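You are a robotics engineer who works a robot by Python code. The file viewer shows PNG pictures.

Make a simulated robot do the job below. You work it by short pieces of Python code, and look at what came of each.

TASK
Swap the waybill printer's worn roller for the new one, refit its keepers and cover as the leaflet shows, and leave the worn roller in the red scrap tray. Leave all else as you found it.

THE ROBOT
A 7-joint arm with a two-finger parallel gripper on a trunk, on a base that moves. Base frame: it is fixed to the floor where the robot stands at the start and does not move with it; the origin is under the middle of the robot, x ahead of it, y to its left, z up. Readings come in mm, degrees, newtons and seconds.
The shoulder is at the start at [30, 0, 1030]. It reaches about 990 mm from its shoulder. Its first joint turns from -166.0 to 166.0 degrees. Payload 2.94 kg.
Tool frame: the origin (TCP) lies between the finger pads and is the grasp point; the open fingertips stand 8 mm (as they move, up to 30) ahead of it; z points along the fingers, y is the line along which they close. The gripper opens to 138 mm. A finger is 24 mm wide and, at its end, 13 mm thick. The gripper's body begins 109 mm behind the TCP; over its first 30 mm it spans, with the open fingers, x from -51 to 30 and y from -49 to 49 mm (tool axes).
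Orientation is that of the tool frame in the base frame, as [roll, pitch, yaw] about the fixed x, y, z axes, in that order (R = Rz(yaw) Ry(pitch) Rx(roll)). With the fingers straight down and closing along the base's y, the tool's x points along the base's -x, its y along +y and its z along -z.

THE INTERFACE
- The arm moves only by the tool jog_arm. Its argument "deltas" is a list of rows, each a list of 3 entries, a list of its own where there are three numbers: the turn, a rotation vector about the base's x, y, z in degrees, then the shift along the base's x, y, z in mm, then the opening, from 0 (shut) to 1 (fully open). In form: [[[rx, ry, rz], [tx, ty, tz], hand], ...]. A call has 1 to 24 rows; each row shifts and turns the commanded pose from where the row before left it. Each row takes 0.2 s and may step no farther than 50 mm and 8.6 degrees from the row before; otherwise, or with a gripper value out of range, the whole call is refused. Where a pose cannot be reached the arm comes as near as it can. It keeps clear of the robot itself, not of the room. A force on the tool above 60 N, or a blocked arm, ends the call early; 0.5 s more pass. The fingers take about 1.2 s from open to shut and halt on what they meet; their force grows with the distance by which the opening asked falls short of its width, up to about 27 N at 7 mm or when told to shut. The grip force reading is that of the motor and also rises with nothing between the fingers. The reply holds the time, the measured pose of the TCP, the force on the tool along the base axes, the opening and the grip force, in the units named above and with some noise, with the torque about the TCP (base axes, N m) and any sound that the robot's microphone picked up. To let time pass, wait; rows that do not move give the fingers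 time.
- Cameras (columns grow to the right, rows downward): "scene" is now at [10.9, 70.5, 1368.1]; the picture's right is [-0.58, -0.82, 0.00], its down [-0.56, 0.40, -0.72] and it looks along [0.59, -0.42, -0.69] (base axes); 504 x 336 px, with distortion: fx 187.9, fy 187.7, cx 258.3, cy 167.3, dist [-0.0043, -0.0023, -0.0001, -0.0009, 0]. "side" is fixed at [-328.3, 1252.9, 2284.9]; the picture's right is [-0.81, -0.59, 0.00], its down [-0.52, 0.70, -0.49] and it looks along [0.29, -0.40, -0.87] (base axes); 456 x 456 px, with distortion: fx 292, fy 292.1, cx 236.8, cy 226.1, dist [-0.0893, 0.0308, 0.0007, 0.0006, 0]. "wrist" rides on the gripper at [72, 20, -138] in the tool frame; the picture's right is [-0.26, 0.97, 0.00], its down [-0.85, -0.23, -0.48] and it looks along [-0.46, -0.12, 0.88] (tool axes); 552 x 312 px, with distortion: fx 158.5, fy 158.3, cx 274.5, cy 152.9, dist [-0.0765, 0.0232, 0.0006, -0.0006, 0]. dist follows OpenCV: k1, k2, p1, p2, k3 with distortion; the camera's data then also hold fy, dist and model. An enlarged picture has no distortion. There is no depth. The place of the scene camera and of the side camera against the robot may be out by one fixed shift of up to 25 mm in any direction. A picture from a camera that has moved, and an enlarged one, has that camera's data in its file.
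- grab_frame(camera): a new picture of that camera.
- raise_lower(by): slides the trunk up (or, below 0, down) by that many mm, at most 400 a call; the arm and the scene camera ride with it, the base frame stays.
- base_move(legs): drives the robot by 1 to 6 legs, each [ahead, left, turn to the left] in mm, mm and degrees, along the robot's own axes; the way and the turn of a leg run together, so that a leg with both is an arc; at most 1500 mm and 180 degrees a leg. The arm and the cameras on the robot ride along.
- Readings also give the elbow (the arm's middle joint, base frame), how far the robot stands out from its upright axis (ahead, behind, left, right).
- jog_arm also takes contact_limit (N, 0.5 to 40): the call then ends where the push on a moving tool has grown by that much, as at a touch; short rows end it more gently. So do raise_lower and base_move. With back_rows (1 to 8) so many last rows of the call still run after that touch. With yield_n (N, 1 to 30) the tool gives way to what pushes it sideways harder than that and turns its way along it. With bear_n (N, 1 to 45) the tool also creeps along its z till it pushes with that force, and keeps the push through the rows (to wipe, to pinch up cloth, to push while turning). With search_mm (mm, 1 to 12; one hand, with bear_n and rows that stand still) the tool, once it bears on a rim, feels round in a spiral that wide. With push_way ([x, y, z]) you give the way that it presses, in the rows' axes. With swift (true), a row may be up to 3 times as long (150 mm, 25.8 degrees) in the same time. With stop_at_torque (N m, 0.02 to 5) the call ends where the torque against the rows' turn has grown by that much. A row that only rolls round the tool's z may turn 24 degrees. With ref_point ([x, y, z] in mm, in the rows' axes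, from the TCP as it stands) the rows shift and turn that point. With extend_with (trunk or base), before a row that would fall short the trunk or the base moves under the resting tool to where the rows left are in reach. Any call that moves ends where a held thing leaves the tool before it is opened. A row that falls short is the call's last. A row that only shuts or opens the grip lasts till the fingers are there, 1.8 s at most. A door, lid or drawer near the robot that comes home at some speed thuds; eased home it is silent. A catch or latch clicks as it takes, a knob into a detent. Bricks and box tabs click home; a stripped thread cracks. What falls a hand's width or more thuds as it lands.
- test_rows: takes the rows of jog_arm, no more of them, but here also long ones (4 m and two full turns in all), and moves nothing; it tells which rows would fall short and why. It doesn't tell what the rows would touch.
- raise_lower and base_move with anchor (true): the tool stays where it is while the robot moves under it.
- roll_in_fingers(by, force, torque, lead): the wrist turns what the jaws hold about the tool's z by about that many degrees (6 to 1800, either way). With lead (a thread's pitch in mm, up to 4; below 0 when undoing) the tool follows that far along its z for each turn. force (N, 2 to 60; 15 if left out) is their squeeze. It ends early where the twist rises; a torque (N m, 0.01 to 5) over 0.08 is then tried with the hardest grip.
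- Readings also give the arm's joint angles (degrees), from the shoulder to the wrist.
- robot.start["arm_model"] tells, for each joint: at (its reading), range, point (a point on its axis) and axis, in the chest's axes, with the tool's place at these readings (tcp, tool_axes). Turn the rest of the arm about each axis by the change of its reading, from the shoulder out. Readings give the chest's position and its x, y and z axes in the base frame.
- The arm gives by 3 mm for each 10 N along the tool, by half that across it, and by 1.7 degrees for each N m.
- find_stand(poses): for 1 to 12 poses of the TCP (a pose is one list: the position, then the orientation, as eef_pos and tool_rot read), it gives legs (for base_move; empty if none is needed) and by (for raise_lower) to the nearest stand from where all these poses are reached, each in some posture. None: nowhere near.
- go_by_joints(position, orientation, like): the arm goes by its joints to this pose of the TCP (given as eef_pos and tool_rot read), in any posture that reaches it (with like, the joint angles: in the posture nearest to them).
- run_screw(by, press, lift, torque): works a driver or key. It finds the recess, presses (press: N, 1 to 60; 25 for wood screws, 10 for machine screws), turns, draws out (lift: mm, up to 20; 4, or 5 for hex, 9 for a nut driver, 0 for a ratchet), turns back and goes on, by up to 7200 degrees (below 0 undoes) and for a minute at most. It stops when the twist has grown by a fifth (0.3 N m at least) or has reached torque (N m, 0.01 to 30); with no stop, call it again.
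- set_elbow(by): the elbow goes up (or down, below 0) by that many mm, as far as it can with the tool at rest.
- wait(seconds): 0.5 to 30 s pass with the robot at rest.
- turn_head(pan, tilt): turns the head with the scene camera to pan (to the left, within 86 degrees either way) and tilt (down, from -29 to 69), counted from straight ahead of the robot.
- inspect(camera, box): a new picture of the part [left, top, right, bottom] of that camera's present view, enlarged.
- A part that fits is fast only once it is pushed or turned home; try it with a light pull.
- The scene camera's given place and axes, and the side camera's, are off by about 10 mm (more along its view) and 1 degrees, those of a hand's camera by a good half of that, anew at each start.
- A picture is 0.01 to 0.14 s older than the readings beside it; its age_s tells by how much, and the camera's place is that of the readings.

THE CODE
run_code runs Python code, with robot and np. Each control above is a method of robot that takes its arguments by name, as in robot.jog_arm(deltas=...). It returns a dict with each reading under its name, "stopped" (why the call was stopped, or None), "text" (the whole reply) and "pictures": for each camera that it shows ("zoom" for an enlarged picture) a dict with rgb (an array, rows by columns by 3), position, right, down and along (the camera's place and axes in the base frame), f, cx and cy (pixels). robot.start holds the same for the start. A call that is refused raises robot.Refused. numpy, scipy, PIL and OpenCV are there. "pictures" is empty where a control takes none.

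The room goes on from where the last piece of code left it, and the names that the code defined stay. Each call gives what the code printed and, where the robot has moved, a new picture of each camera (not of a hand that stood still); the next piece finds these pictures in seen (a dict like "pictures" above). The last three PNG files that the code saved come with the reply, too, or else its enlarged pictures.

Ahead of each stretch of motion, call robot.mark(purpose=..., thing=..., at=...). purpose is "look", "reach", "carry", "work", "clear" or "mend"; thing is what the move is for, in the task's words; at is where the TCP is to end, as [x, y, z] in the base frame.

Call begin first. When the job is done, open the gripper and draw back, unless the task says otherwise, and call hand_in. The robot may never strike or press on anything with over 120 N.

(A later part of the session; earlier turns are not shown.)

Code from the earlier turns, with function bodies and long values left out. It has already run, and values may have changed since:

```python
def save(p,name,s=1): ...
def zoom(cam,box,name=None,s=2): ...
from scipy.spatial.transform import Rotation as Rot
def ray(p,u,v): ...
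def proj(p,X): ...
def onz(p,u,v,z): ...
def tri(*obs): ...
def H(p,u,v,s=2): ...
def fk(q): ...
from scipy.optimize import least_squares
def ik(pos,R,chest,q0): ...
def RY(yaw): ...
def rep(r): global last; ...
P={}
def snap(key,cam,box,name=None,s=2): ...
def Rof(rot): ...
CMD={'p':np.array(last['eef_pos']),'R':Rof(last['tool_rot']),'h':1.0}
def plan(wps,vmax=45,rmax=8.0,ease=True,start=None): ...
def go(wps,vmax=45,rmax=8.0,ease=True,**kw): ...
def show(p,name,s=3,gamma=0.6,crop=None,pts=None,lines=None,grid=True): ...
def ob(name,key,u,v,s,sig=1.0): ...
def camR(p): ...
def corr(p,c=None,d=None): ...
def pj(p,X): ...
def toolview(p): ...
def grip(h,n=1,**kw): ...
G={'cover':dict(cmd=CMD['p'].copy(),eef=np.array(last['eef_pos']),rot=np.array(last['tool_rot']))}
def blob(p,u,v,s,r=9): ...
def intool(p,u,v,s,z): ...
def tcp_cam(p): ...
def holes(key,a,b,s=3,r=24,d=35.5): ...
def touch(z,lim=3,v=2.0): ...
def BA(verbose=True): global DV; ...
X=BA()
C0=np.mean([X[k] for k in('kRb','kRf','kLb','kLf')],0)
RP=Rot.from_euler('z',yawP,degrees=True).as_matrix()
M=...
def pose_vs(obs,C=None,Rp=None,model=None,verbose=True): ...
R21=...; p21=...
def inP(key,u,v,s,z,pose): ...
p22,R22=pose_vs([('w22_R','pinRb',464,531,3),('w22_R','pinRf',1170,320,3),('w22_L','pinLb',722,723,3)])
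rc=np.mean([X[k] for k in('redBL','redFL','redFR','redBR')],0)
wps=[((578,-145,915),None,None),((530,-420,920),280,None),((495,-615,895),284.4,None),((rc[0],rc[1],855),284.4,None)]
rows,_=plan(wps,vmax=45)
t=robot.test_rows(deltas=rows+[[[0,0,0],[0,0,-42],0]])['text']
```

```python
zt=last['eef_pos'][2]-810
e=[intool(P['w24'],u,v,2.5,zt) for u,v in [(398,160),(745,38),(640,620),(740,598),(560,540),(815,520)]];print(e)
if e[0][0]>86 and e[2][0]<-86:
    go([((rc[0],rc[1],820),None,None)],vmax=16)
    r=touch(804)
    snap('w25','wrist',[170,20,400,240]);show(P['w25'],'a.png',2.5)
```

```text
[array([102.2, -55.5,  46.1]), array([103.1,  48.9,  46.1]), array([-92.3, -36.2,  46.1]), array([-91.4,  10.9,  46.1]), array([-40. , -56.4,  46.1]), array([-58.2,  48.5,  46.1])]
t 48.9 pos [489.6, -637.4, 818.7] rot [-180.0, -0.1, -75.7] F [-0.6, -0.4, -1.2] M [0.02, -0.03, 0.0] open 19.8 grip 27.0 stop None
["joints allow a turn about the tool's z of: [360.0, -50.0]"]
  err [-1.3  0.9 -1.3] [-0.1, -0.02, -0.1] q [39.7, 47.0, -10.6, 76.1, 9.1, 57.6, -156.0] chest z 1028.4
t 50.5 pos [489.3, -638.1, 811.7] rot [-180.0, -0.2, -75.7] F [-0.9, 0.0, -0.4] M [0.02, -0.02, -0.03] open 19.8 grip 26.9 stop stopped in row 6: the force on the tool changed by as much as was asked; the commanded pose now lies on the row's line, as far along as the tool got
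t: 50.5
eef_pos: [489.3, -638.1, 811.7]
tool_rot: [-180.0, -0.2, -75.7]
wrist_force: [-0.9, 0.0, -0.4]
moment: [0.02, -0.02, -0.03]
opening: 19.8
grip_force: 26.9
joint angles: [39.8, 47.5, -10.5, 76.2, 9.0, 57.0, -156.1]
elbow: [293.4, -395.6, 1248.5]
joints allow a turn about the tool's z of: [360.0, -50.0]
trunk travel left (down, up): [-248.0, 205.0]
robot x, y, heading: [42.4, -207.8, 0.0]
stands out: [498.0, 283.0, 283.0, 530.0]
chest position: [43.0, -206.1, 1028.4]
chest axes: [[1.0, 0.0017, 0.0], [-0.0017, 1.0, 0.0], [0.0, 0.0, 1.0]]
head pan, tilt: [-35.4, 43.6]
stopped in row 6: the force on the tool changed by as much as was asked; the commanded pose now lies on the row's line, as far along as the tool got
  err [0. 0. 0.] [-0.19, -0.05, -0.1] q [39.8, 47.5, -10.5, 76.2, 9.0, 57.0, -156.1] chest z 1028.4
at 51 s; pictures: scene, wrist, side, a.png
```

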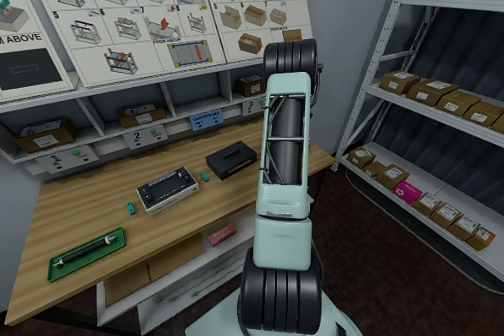

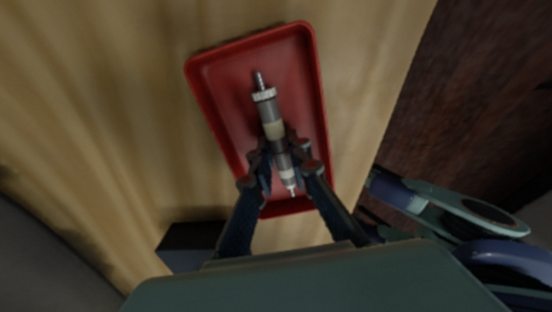

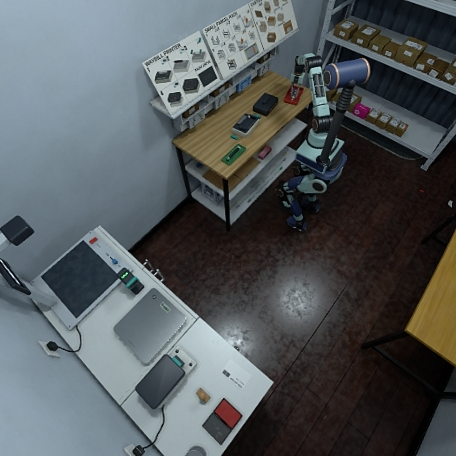

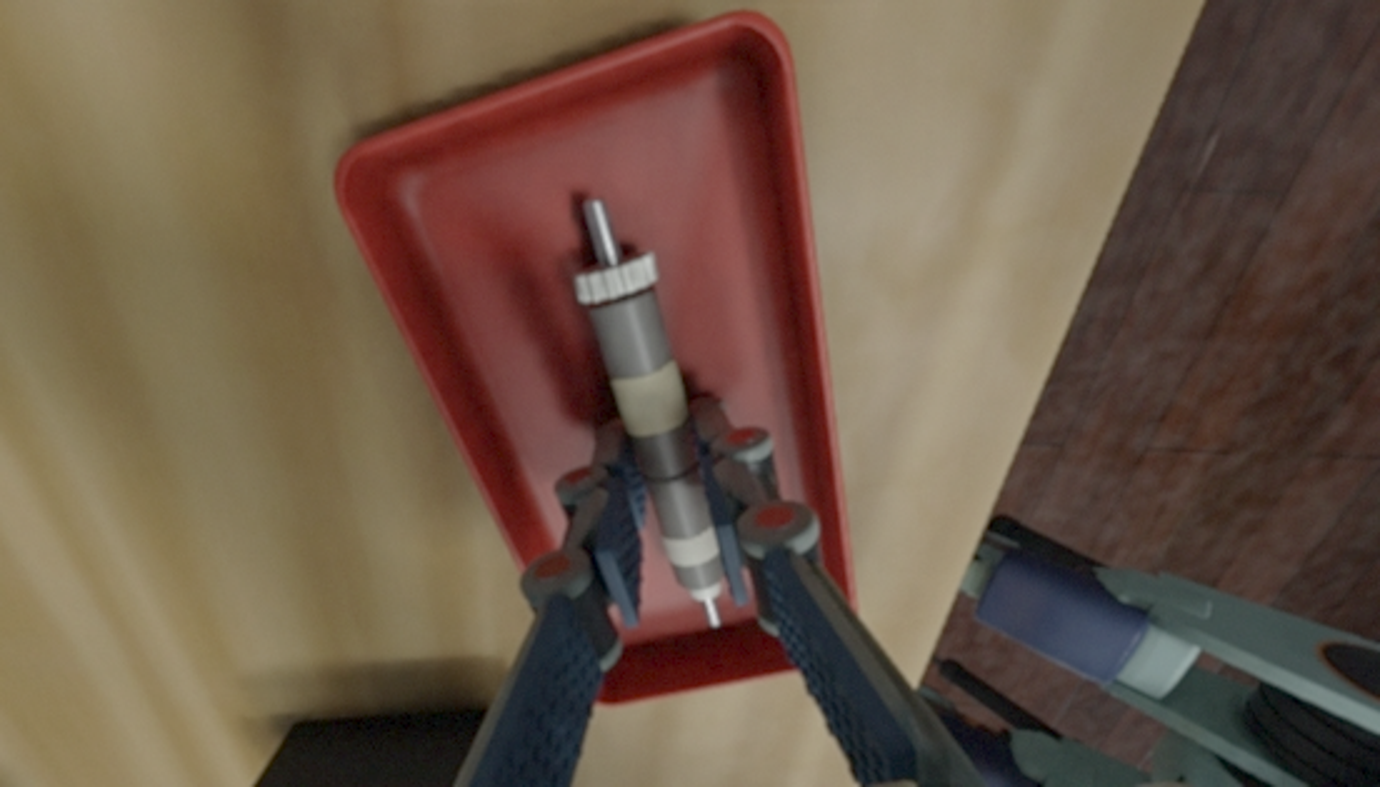

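```python
print(X['rL'],X['rR']);nc=(X['rL']+X['rR'])/2;v=X['rL']-X['rR'];yN=270+np.degrees(np.arctan2(-v[0],v[1]));print(nc,yN)
robot.mark(purpose='clear',thing='worn roller',at=[rc[0],rc[1],870])
grip(0.25)
wps=[((rc[0],rc[1],862),None,None),((490,-585,898),282,None),((500,95,898),yN,None),((nc[0],nc[1],866),yN,None),((nc[0],nc[1],850),yN,None)]
rows,_=plan(wps,vmax=46);t=robot.test_rows(deltas=rows)['text'];print(len(rows),t)
robot.mark(purpose='reach',thing='new roller',at=[nc[0],nc[1],819])
go(wps,vmax=46)
snap('w26','wrist',[215,55,345,210]);show(P['w26'],'a.png',3)
snap('w26_R','wrist',[220,58,300,110]);show(P['w26_R'],'b.png',3)
snap('w26_L','wrist',[245,145,325,197]);show(P['w26_L'],'c.png',3)
```

```text
[504.1 224.9 800.5] [500.9  71.3 798.7]
[502.5 148.1 799.6] 268.81368526181427
t 51.1 pos [489.1, -637.7, 814.4] rot [-179.7, 0.1, -75.6] F [-0.1, 0.3, 2.4] M [-0.03, 0.02, -0.01] open 34.5 grip 0.1 stop None
21 every row is in reach
t 55.7 pos [498.5, 146.9, 849.1] rot [-179.8, -0.3, -91.0] F [0.5, -0.1, 0.1] M [0.0, -0.01, -0.02] open 34.5 grip 0.1 stop None
["joints allow a turn about the tool's z of: [260.0, -160.0]"]
  err [-4.  -1.2 -0.9] [-0.3, -0.19, 0.19] q [-37.3, 37.4, 3.6, 87.5, -3.0, 55.2, -47.0] chest z 1028.1
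at 56 s; pictures: scene, wrist, side, a.png, b.png, c.png
```

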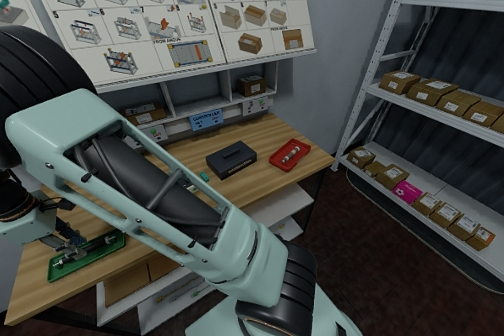

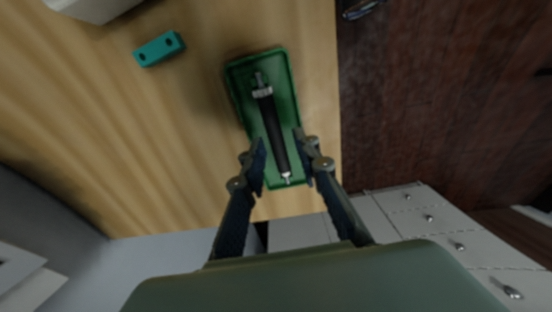

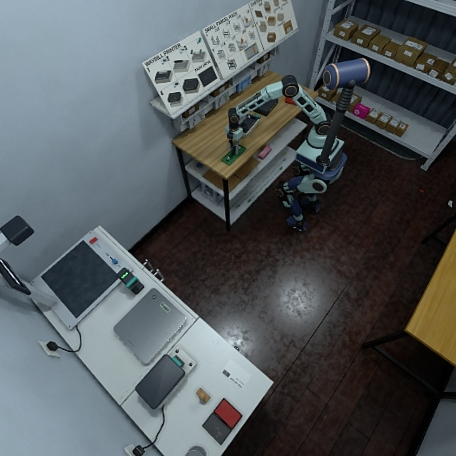

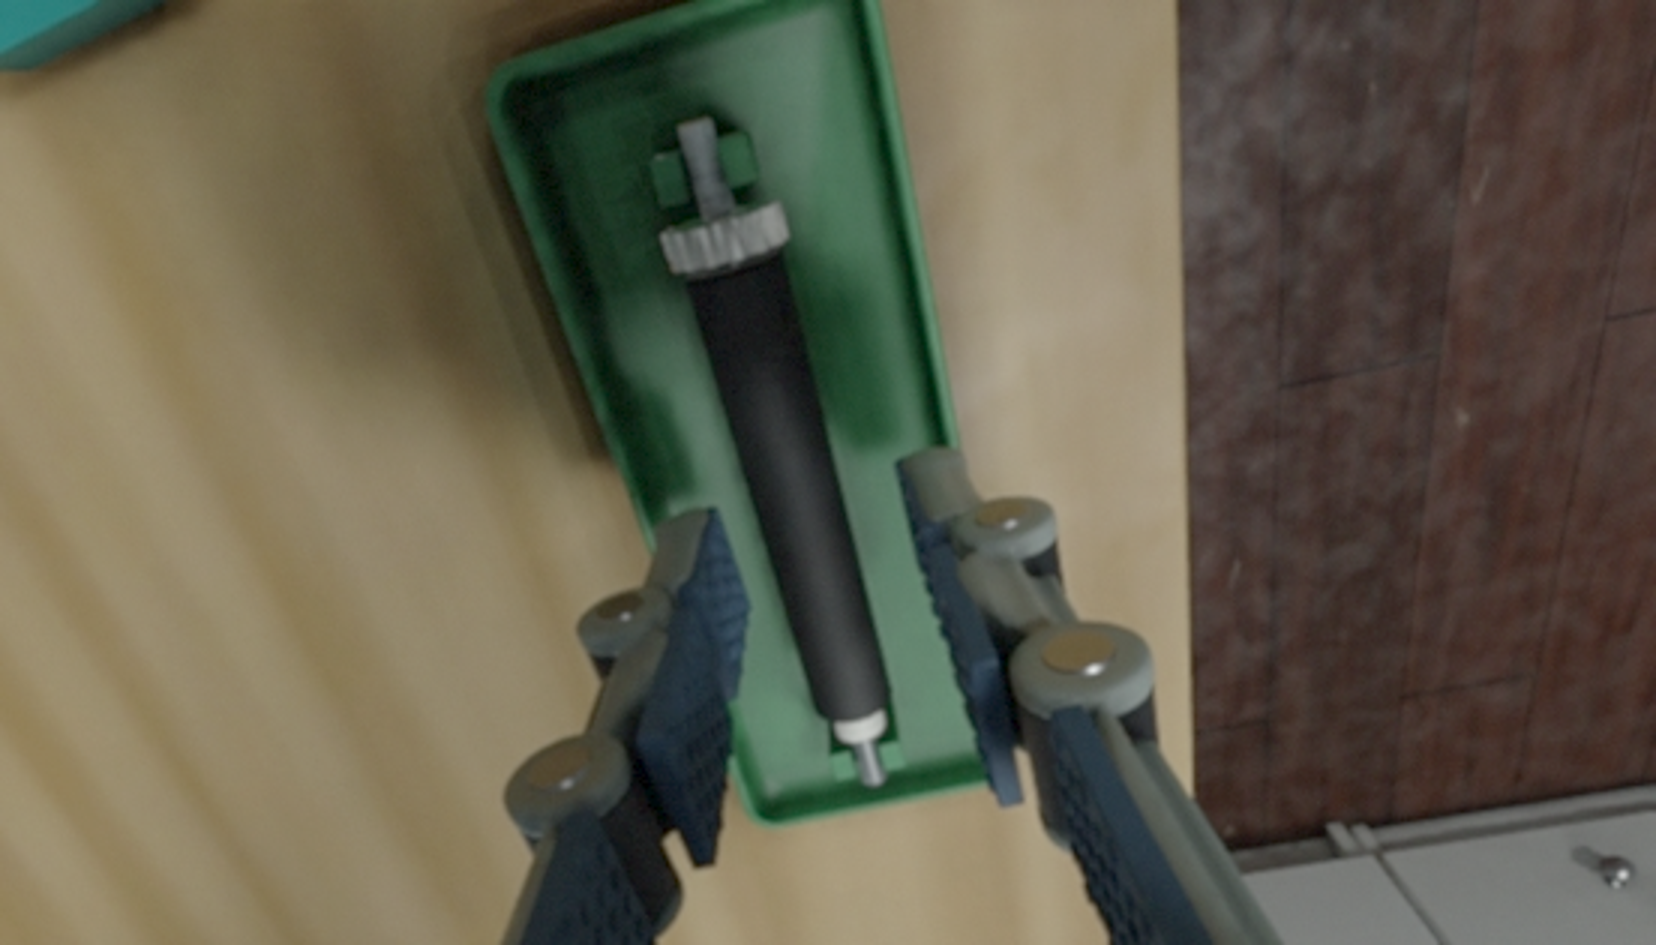

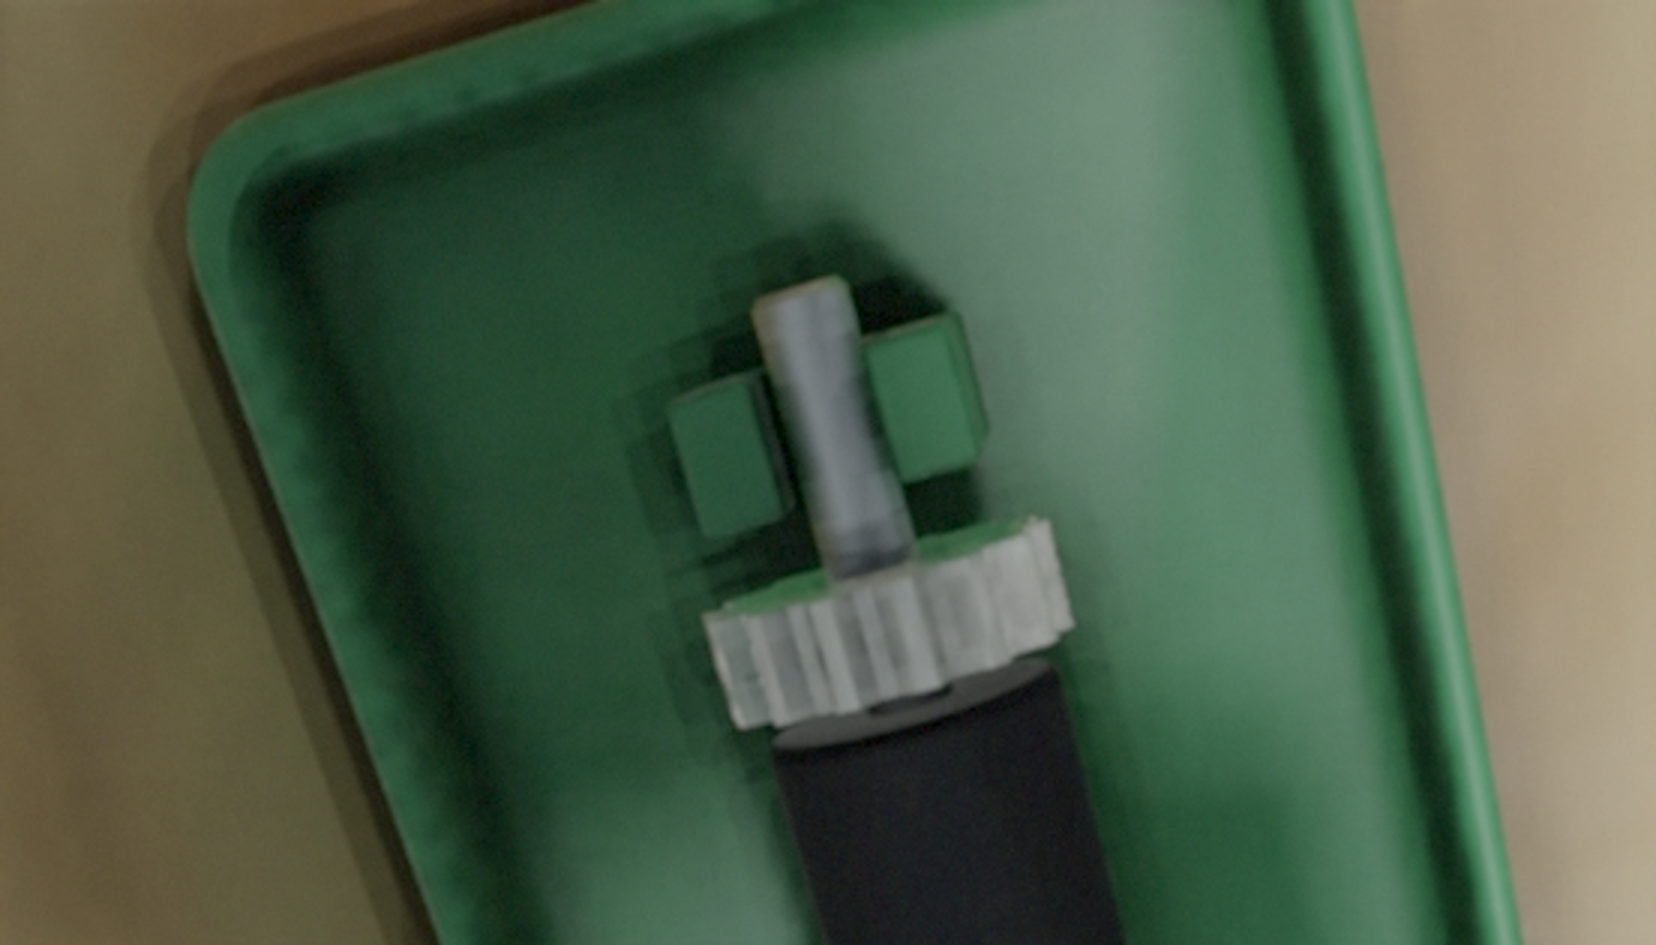

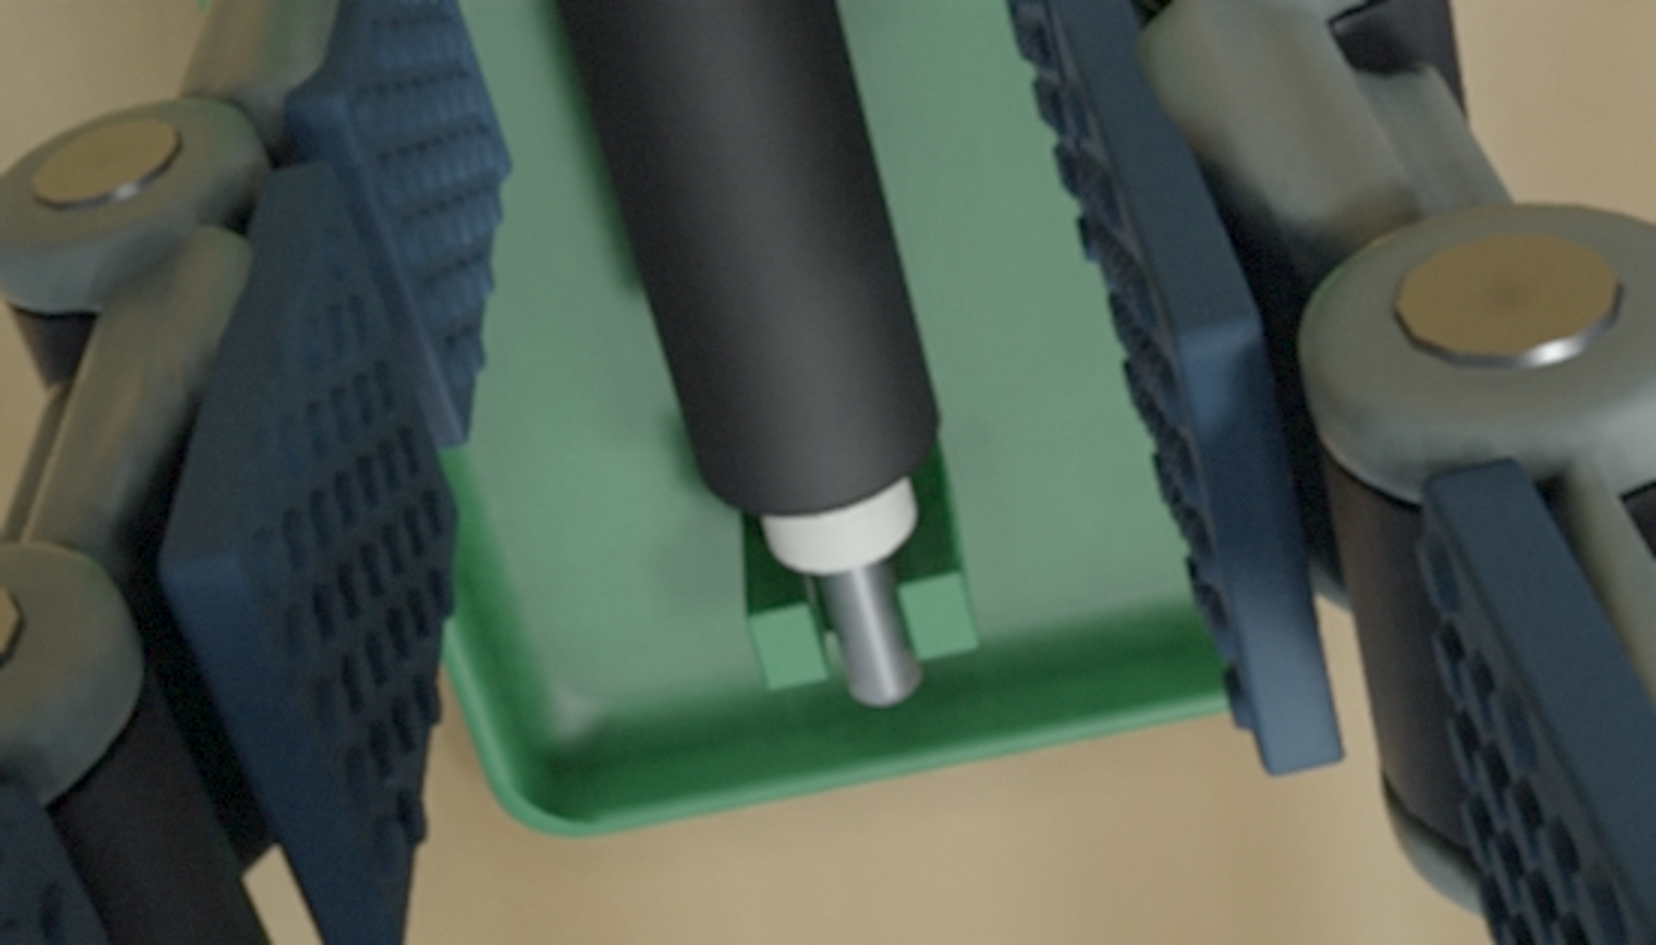

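```python
def roller_fit(kR,kL,R,L,gear,z0):
    from scipy.optimize import brentq
    def ends(z):
        a=np.mean([intool(P[kR],*uv,3,z) for uv in R],0);b=np.mean([intool(P[kL],*uv,3,z) for uv in L],0);return a,b
    with np.printoptions(precision=2):
        for z in (z0-1.5,z0,z0+1.5):
            a,b=ends(z);g=[intool(P[kR],*uv,3,z) for uv in gear]
            print('z',z,'R',a[:2],'L',b[:2],'len',np.linalg.norm(a-b).round(2),'centre',((a+b)/2)[:2],'ang',np.degrees(np.arctan2(a[1]-b[1],a[0]-b[0])).round(2),'gear',[x[:2] for x in g],'dia',np.linalg.norm(g[0]-g[1]).round(2))
print('worn, seated');roller_fit('w22_R','w22_L',[(738,287),(852,255)],[(929,632),(1008,620)],[(687,660),(1094,533)],19)
print('new');roller_fit('w26_R','w26_L',[(752,306),(845,279)],[(846,680),(921,668)],[(703,615),(1047,517)],49.5)
print(tcp_cam(P['w26']))
zz=49.5+9
print([intool(P['w26'],*uv,3,zz) for uv in [(600,440),(940,420),(740,790),(490,110),(880,10)]])
```

```text
worn, seated
z 17.5 R [76.5   0.08] L [-73.46  -0.34] len 149.96 centre [ 1.52 -0.13] ang 0.16 gear [array([ 60.32, -11.37]), array([60.65, 11.48])] dia 22.86
z 19 R [76.5  -0.07] L [-74.91  -0.49] len 151.41 centre [ 0.79 -0.28] ang 0.16 gear [array([ 60.16, -11.63]), array([60.5 , 11.44])] dia 23.08
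z 20.5 R [76.5  -0.22] L [-76.36  -0.65] len 152.86 centre [ 0.07 -0.43] ang 0.16 gear [array([ 60.01, -11.89]), array([60.35, 11.41])] dia 23.3
new
z 48.0 R [75.41 -3.07] L [-76.5   -5.07] len 151.92 centre [-0.55 -4.07] ang 0.76 gear [array([ 59.51, -14.73]), array([59.29,  8.12])] dia 22.85
z 49.5 R [75.4  -3.22] L [-77.74  -5.24] len 153.15 centre [-1.17 -4.23] ang 0.76 gear [array([ 59.38, -14.97]), array([59.15,  8.06])] dia 23.03
z 51.0 R [75.4  -3.37] L [-78.97  -5.4 ] len 154.38 centre [-1.79 -4.38] ang 0.76 gear [array([ 59.24, -15.21]), array([59.01,  8.  ])] dia 23.22
[497.6 147.3 849.5]
[array([ 22. , -43.6,  58.5]), array([ 6.8, 29.3, 58.5]), array([-80.7, -42.6,  58.5]), array([ 87.6, -40.2,  58.5]), array([83.8, 33.3, 58.5])]
at 56 s; pictures: none, as the robot has not moved
```

```python
p=CMD['p']+[4.1,1.0,0]
go([(p+[0,0,-12],yN-0.7,0.23),(p+[0,0,-30.5],None,0.22)],vmax=12)
if abs(last['wrist_force'][2])<3:
    snap('w27_R','wrist',[220,58,300,110]);snap('w27_L','wrist',[245,160,325,212])
    r=grip(0.0)
    snap('w28_R','wrist',[220,58,300,110]);show(P['w28_R'],'a.png',3)
    snap('w28_L','wrist',[245,160,325,212]);show(P['w28_L'],'b.png',3)
```

```text
t 56.9 pos [503.1, 148.7, 818.1] rot [-179.9, -0.3, -92.0] F [0.2, 0.3, 0.5] M [0.0, 0.03, 0.01] open 30.5 grip 0.1 stop None
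["joints allow a turn about the tool's z of: [260.0, -160.0]"]
  err [-3.5 -0.4 -1.4] [-0.3, -0.09, -0.11] q [-37.3, 40.6, 3.4, 87.2, -3.1, 52.3, -46.2] chest z 1028.1
t 57.6 pos [503.0, 148.6, 818.1] rot [-179.6, 0.1, -92.0] F [-0.3, -0.1, -0.1] M [-0.04, 0.01, -0.01] open 19.7 grip 27.3 stop None
at 58 s; pictures: scene, wrist, side, a.png, b.png
```

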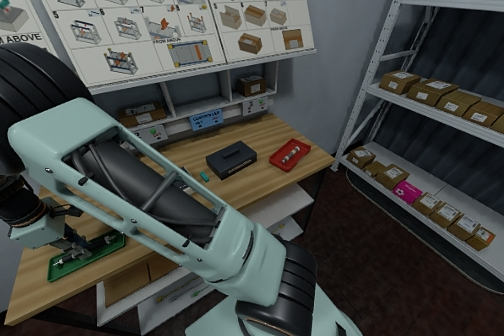

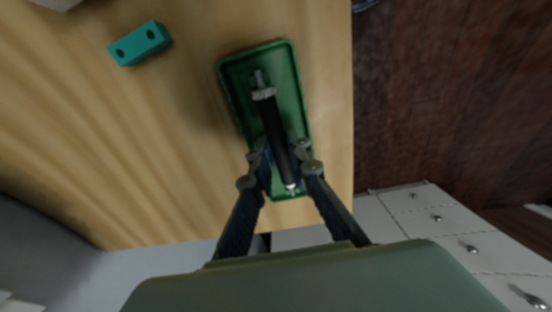

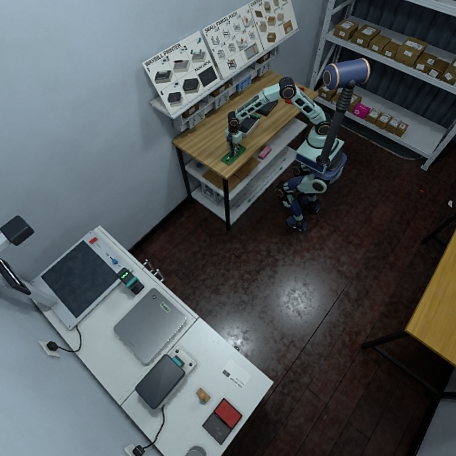

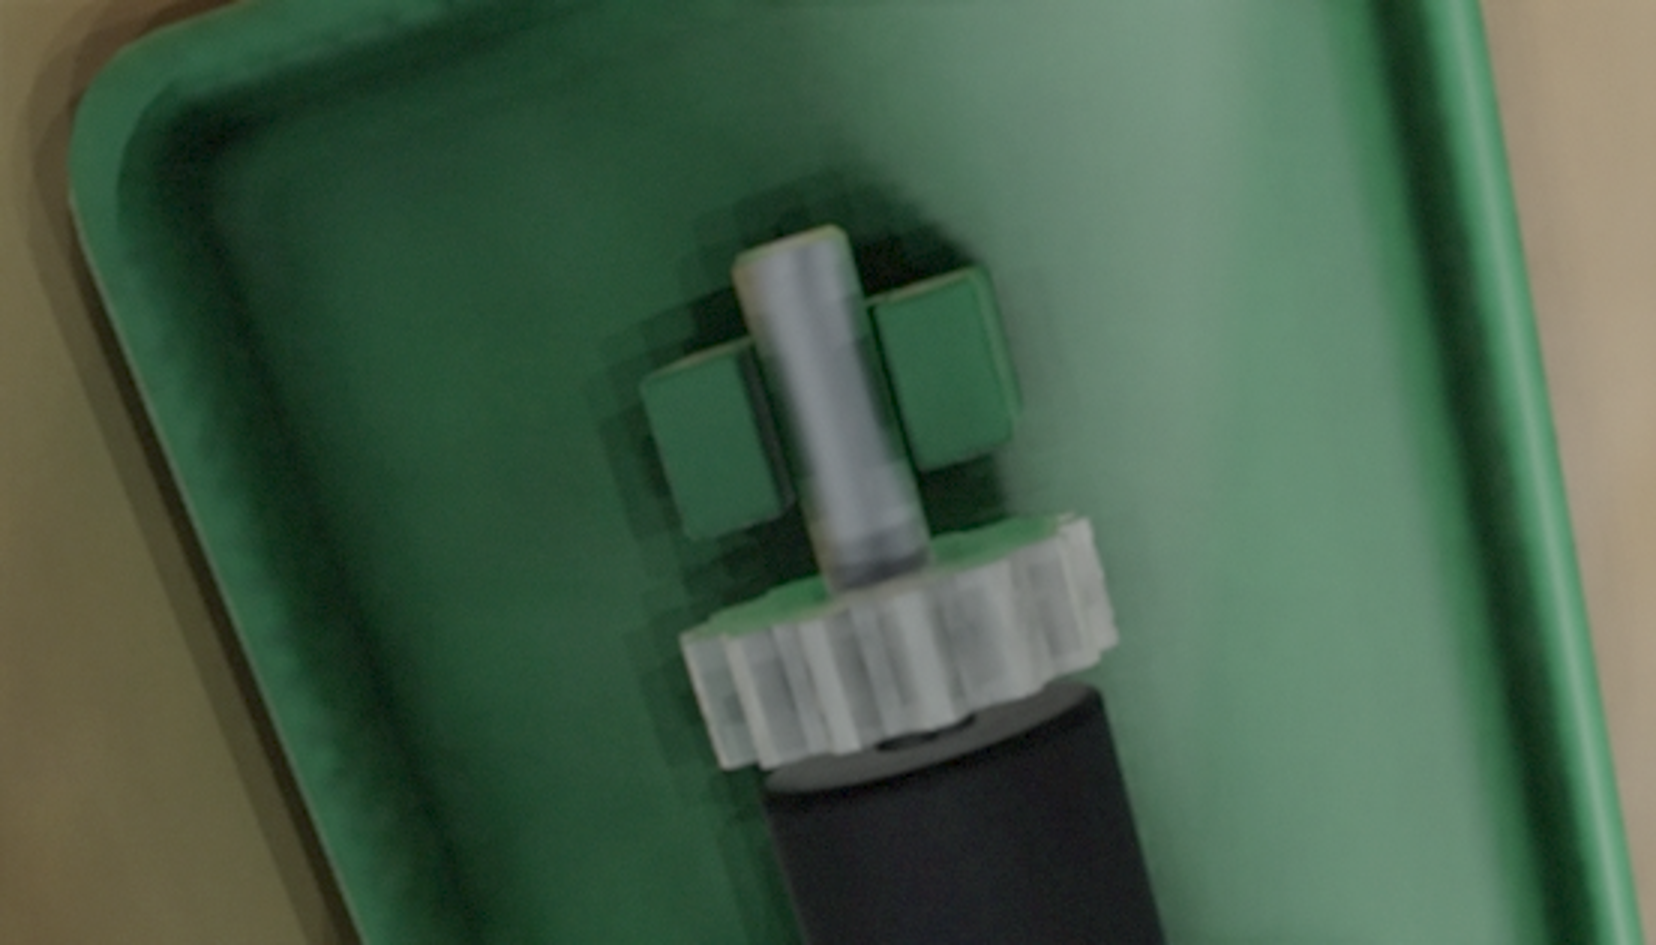

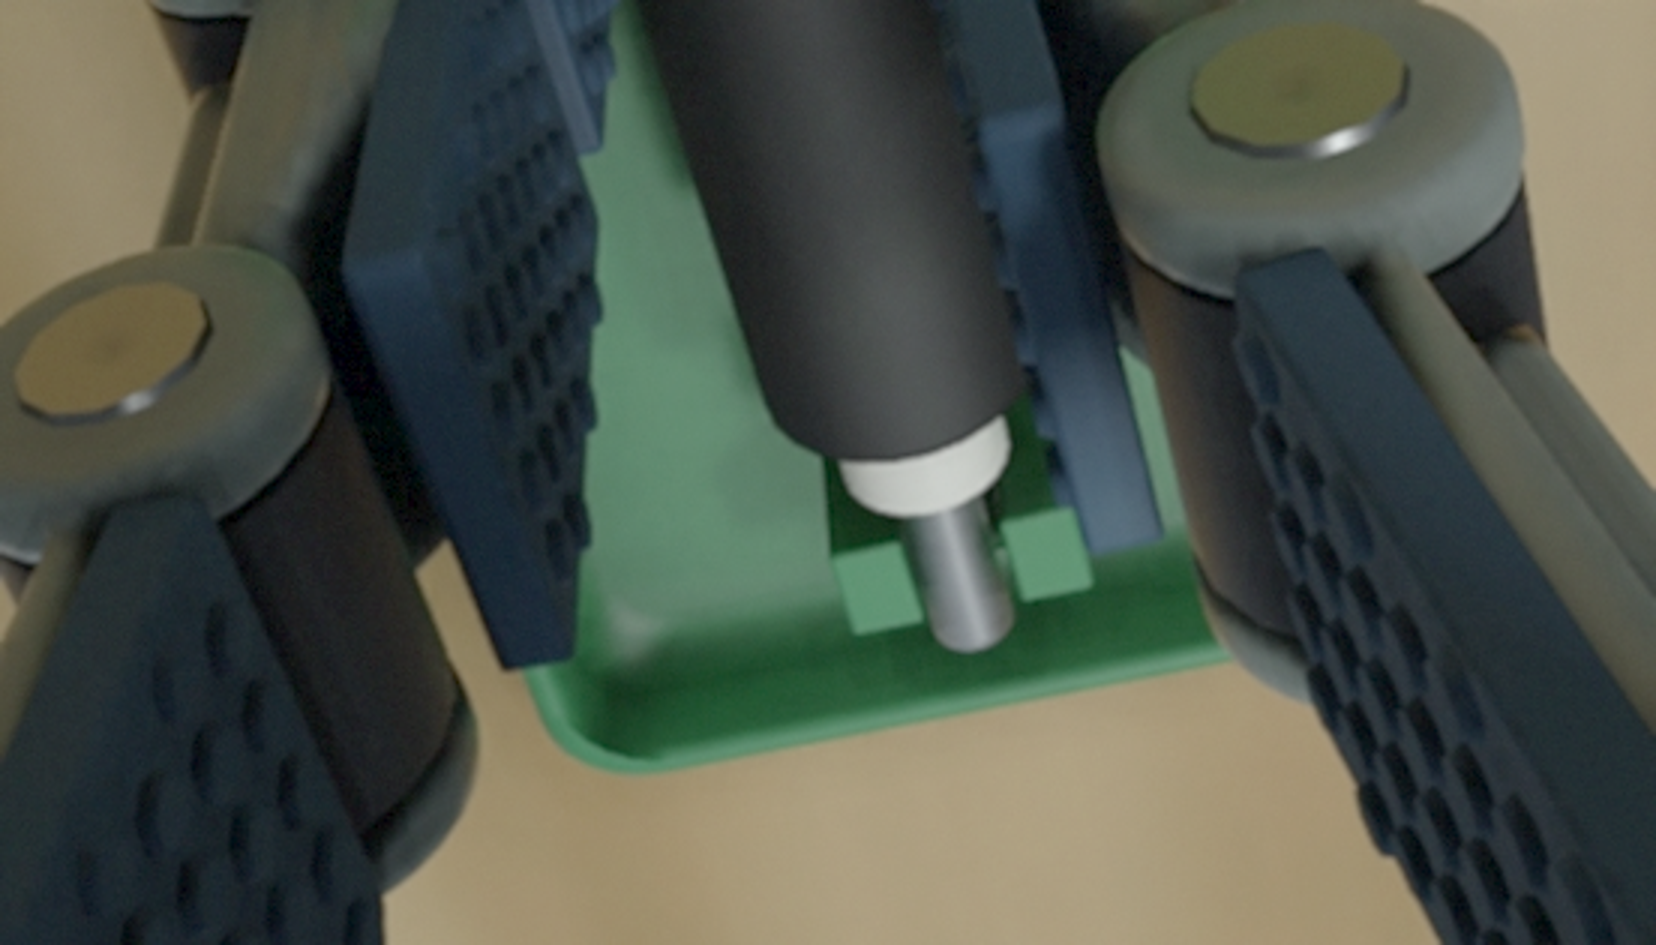

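```python
roller_fit('w28_R','w28_L',[(733,268),(847,233)],[(934,626),(1014,612)],[(681,636),(1088,514)],19)
robot.mark(purpose='carry',thing='new roller',at=[581,-120.4,857])
p=CMD['p'].copy()
go([(p+[0,0,22],None,None),(p+[2,-8,60],None,None),((525,85,905),270,None),((581,-100,905),274.6,None),((583,-120,892),274.6,None),((583,-120,879),274.6,None)],vmax=30)
snap('w29_R','wrist',[220,58,300,110]);show(P['w29_R'],'a.png',3)
snap('w29_L','wrist',[245,160,325,212]);show(P['w29_L'],'b.png',3)
snap('s29','side',[212,82,288,158]);show(P['s29'],'c.png',2)
```

```text
z 17.5 R [77.44  0.12] L [-72.89   0.19] len 150.33 centre [2.27 0.16] ang -0.03 gear [array([ 61.56, -11.28]), array([61.63, 11.42])] dia 22.7
z 19 R [77.45 -0.02] L [-74.34   0.04] len 151.79 centre [1.56 0.01] ang -0.03 gear [array([ 61.41, -11.54]), array([61.49, 11.38])] dia 22.92
z 20.5 R [77.46 -0.17] L [-75.78  -0.1 ] len 153.24 centre [ 0.84 -0.14] ang -0.03 gear [array([ 61.27, -11.79]), array([61.35, 11.34])] dia 23.14
t 60.8 pos [581.1, -117.5, 879.5] rot [-179.9, 0.0, -85.6] F [0.3, -0.2, -0.8] M [0.02, 0.02, 0.01] open 19.7 grip 26.9 stop None
["joints allow a turn about the tool's z of: [300.0, -130.0]"]
  err [-1.9  2.5  0.5] [0.01, -0.1, -0.2] q [-9.5, 29.4, 0.5, 95.6, -0.3, 54.8, -84.3] chest z 1028.0
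at 61 s; pictures: scene, wrist, side, a.png, b.png, c.png
```

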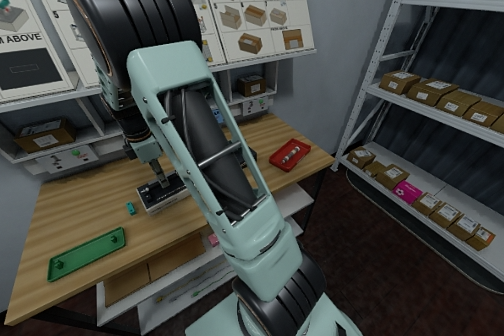

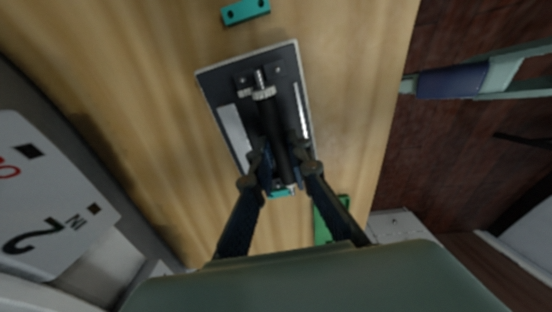

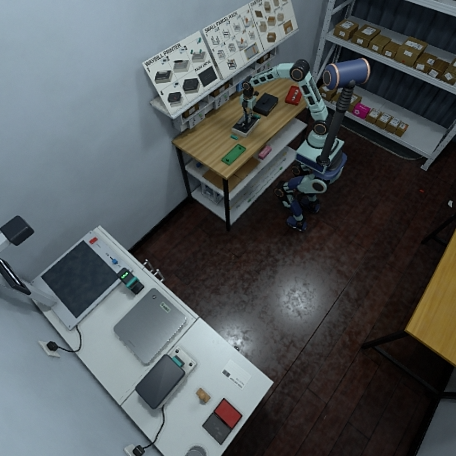

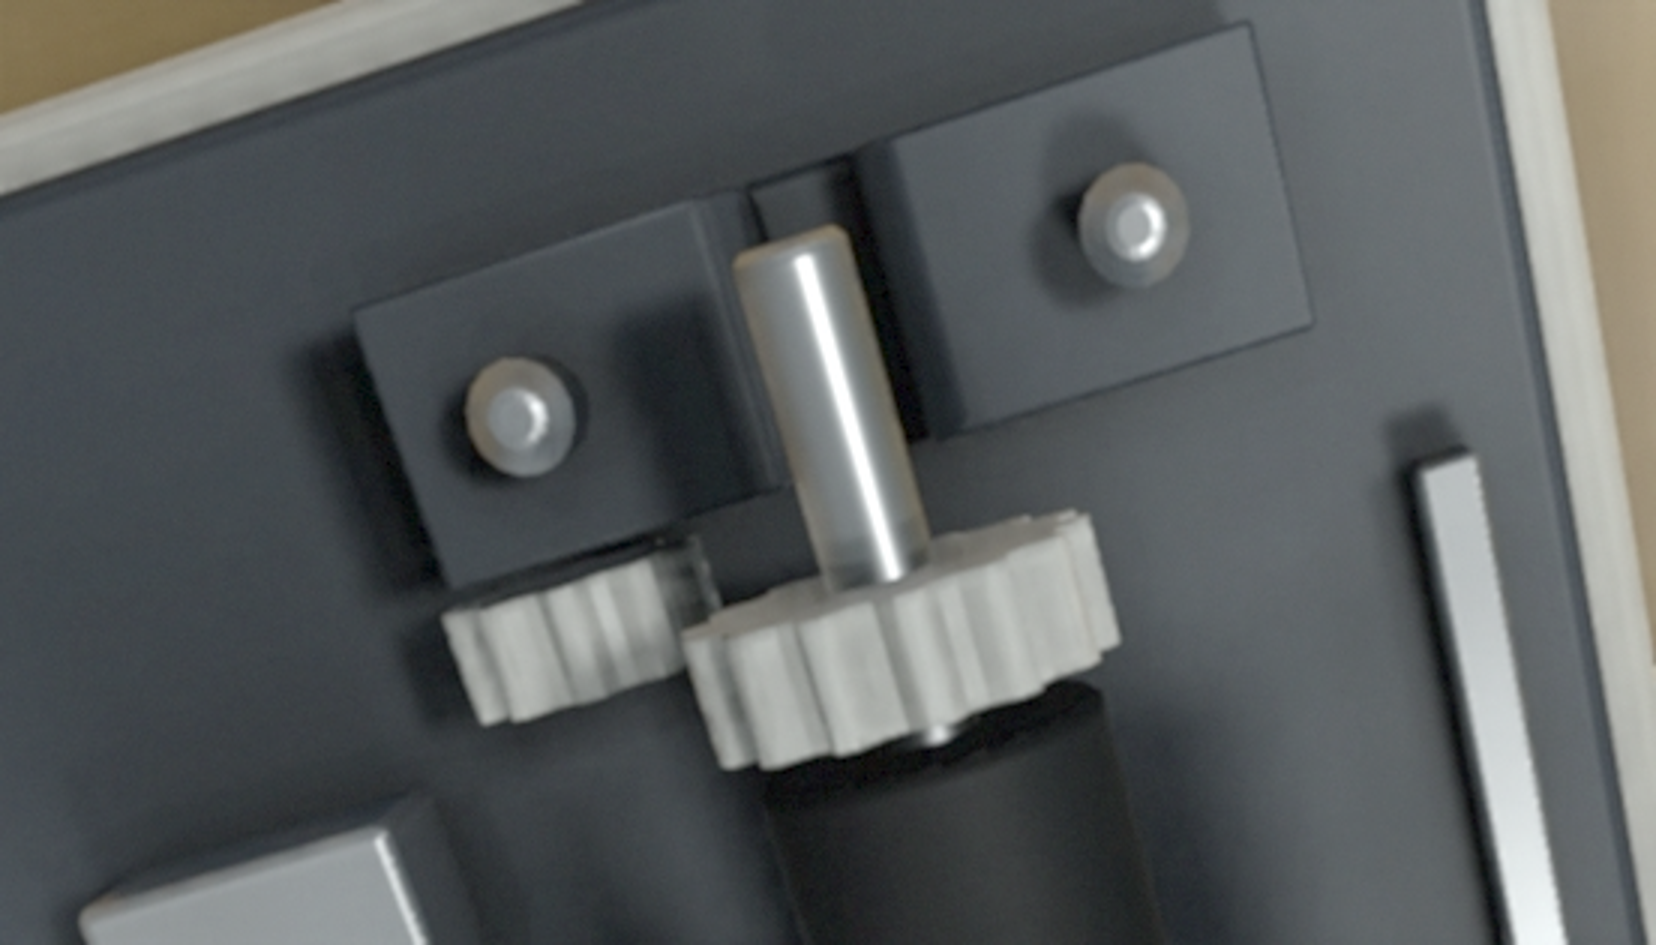

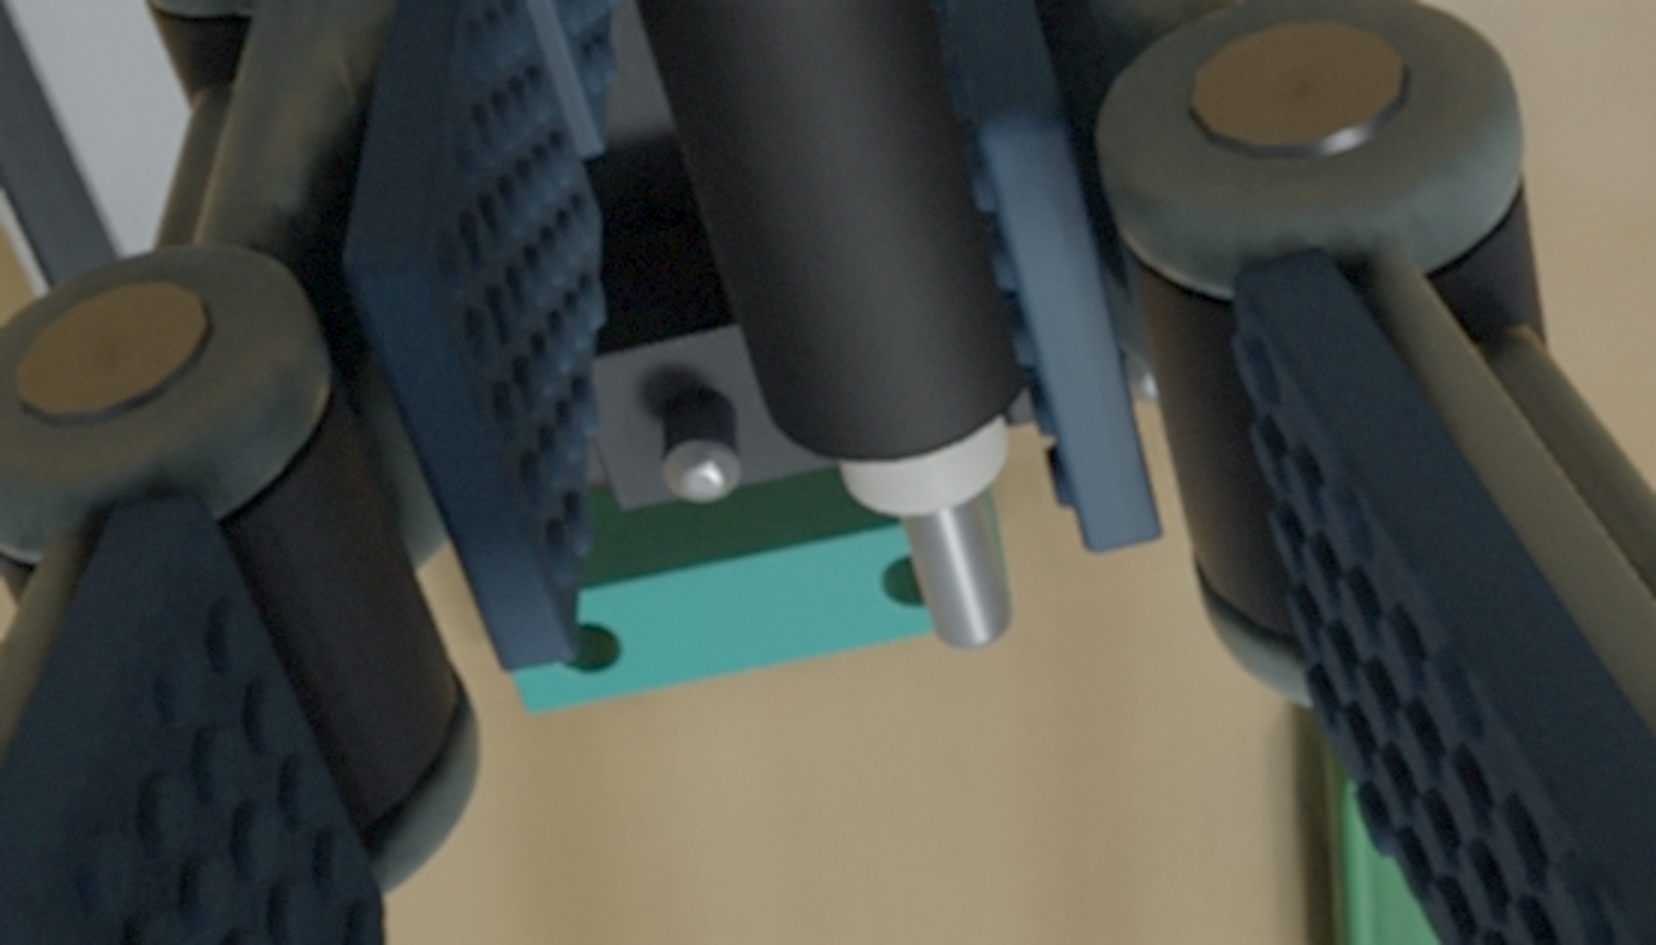

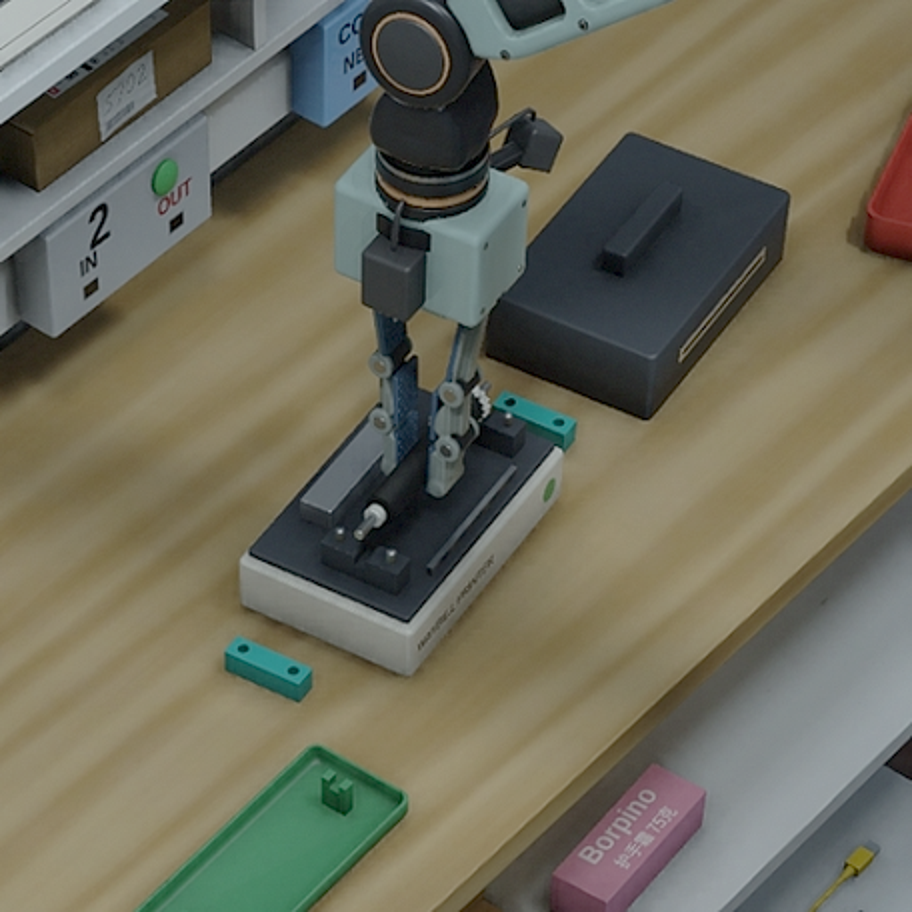

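```python
p29,R29=pose_vs([('w29_R','pinRb',516,420,3),('w29_R','pinRf',1135,228,3),('w29_L','pinLb',701,478,3)])
with np.printoptions(precision=2):
    for nm,(p_,R_),xs in [('worn seated',(p22,R22),[(76.5,-0.2,20.5),(-76.4,-0.65,20.5)]),('new',(p29,R29),[(77.46,-0.17,20.5),(-75.8,-0.2,20.5)])]:
        print(nm,[p_+R_@np.array(x) for x in xs])
```

```text
TCP in printer frame [ -0.68   3.58 879.26] rot corr [0.06 0.   0.14] by eef [  0.35   3.81 879.5 ] by cam [ -2.18   4.08 878.16] res 0.8
worn seated [array([ -0.21, -76.6 , 836.03]), array([  0.16,  76.3 , 836.94])]
new [array([ -0.57, -73.86, 858.69]), array([ -0.34,  79.4 , 858.84])]
at 61 s; pictures: none, as the robot has not moved
```

```python
d=RP@np.array([0.45,-2.8,0]);p=CMD['p']+d
go([(p+[0,0,-3],None,None),(p+[0,0,-11],None,None)],vmax=4)
snap('w30_R','wrist',[220,58,300,110]);show(P['w30_R'],'a.png',3)
snap('w30_L','wrist',[245,160,325,212]);show(P['w30_L'],'b.png',3)
```

```text
t 62.1 pos [582.5, -120.5, 868.7] rot [-179.9, 0.0, -85.6] F [-0.4, -0.7, -0.5] M [-0.01, -0.01, -0.02] open 19.7 grip 26.8 stop None
["joints allow a turn about the tool's z of: [300.0, -130.0]"]
  err [-1.2  2.3  0.7] [0.01, -0.1, -0.2] q [-9.1, 30.5, 0.5, 95.9, -0.3, 53.5, -84.6] chest z 1028.0
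at 62 s; pictures: scene, wrist, side, a.png, b.png
```

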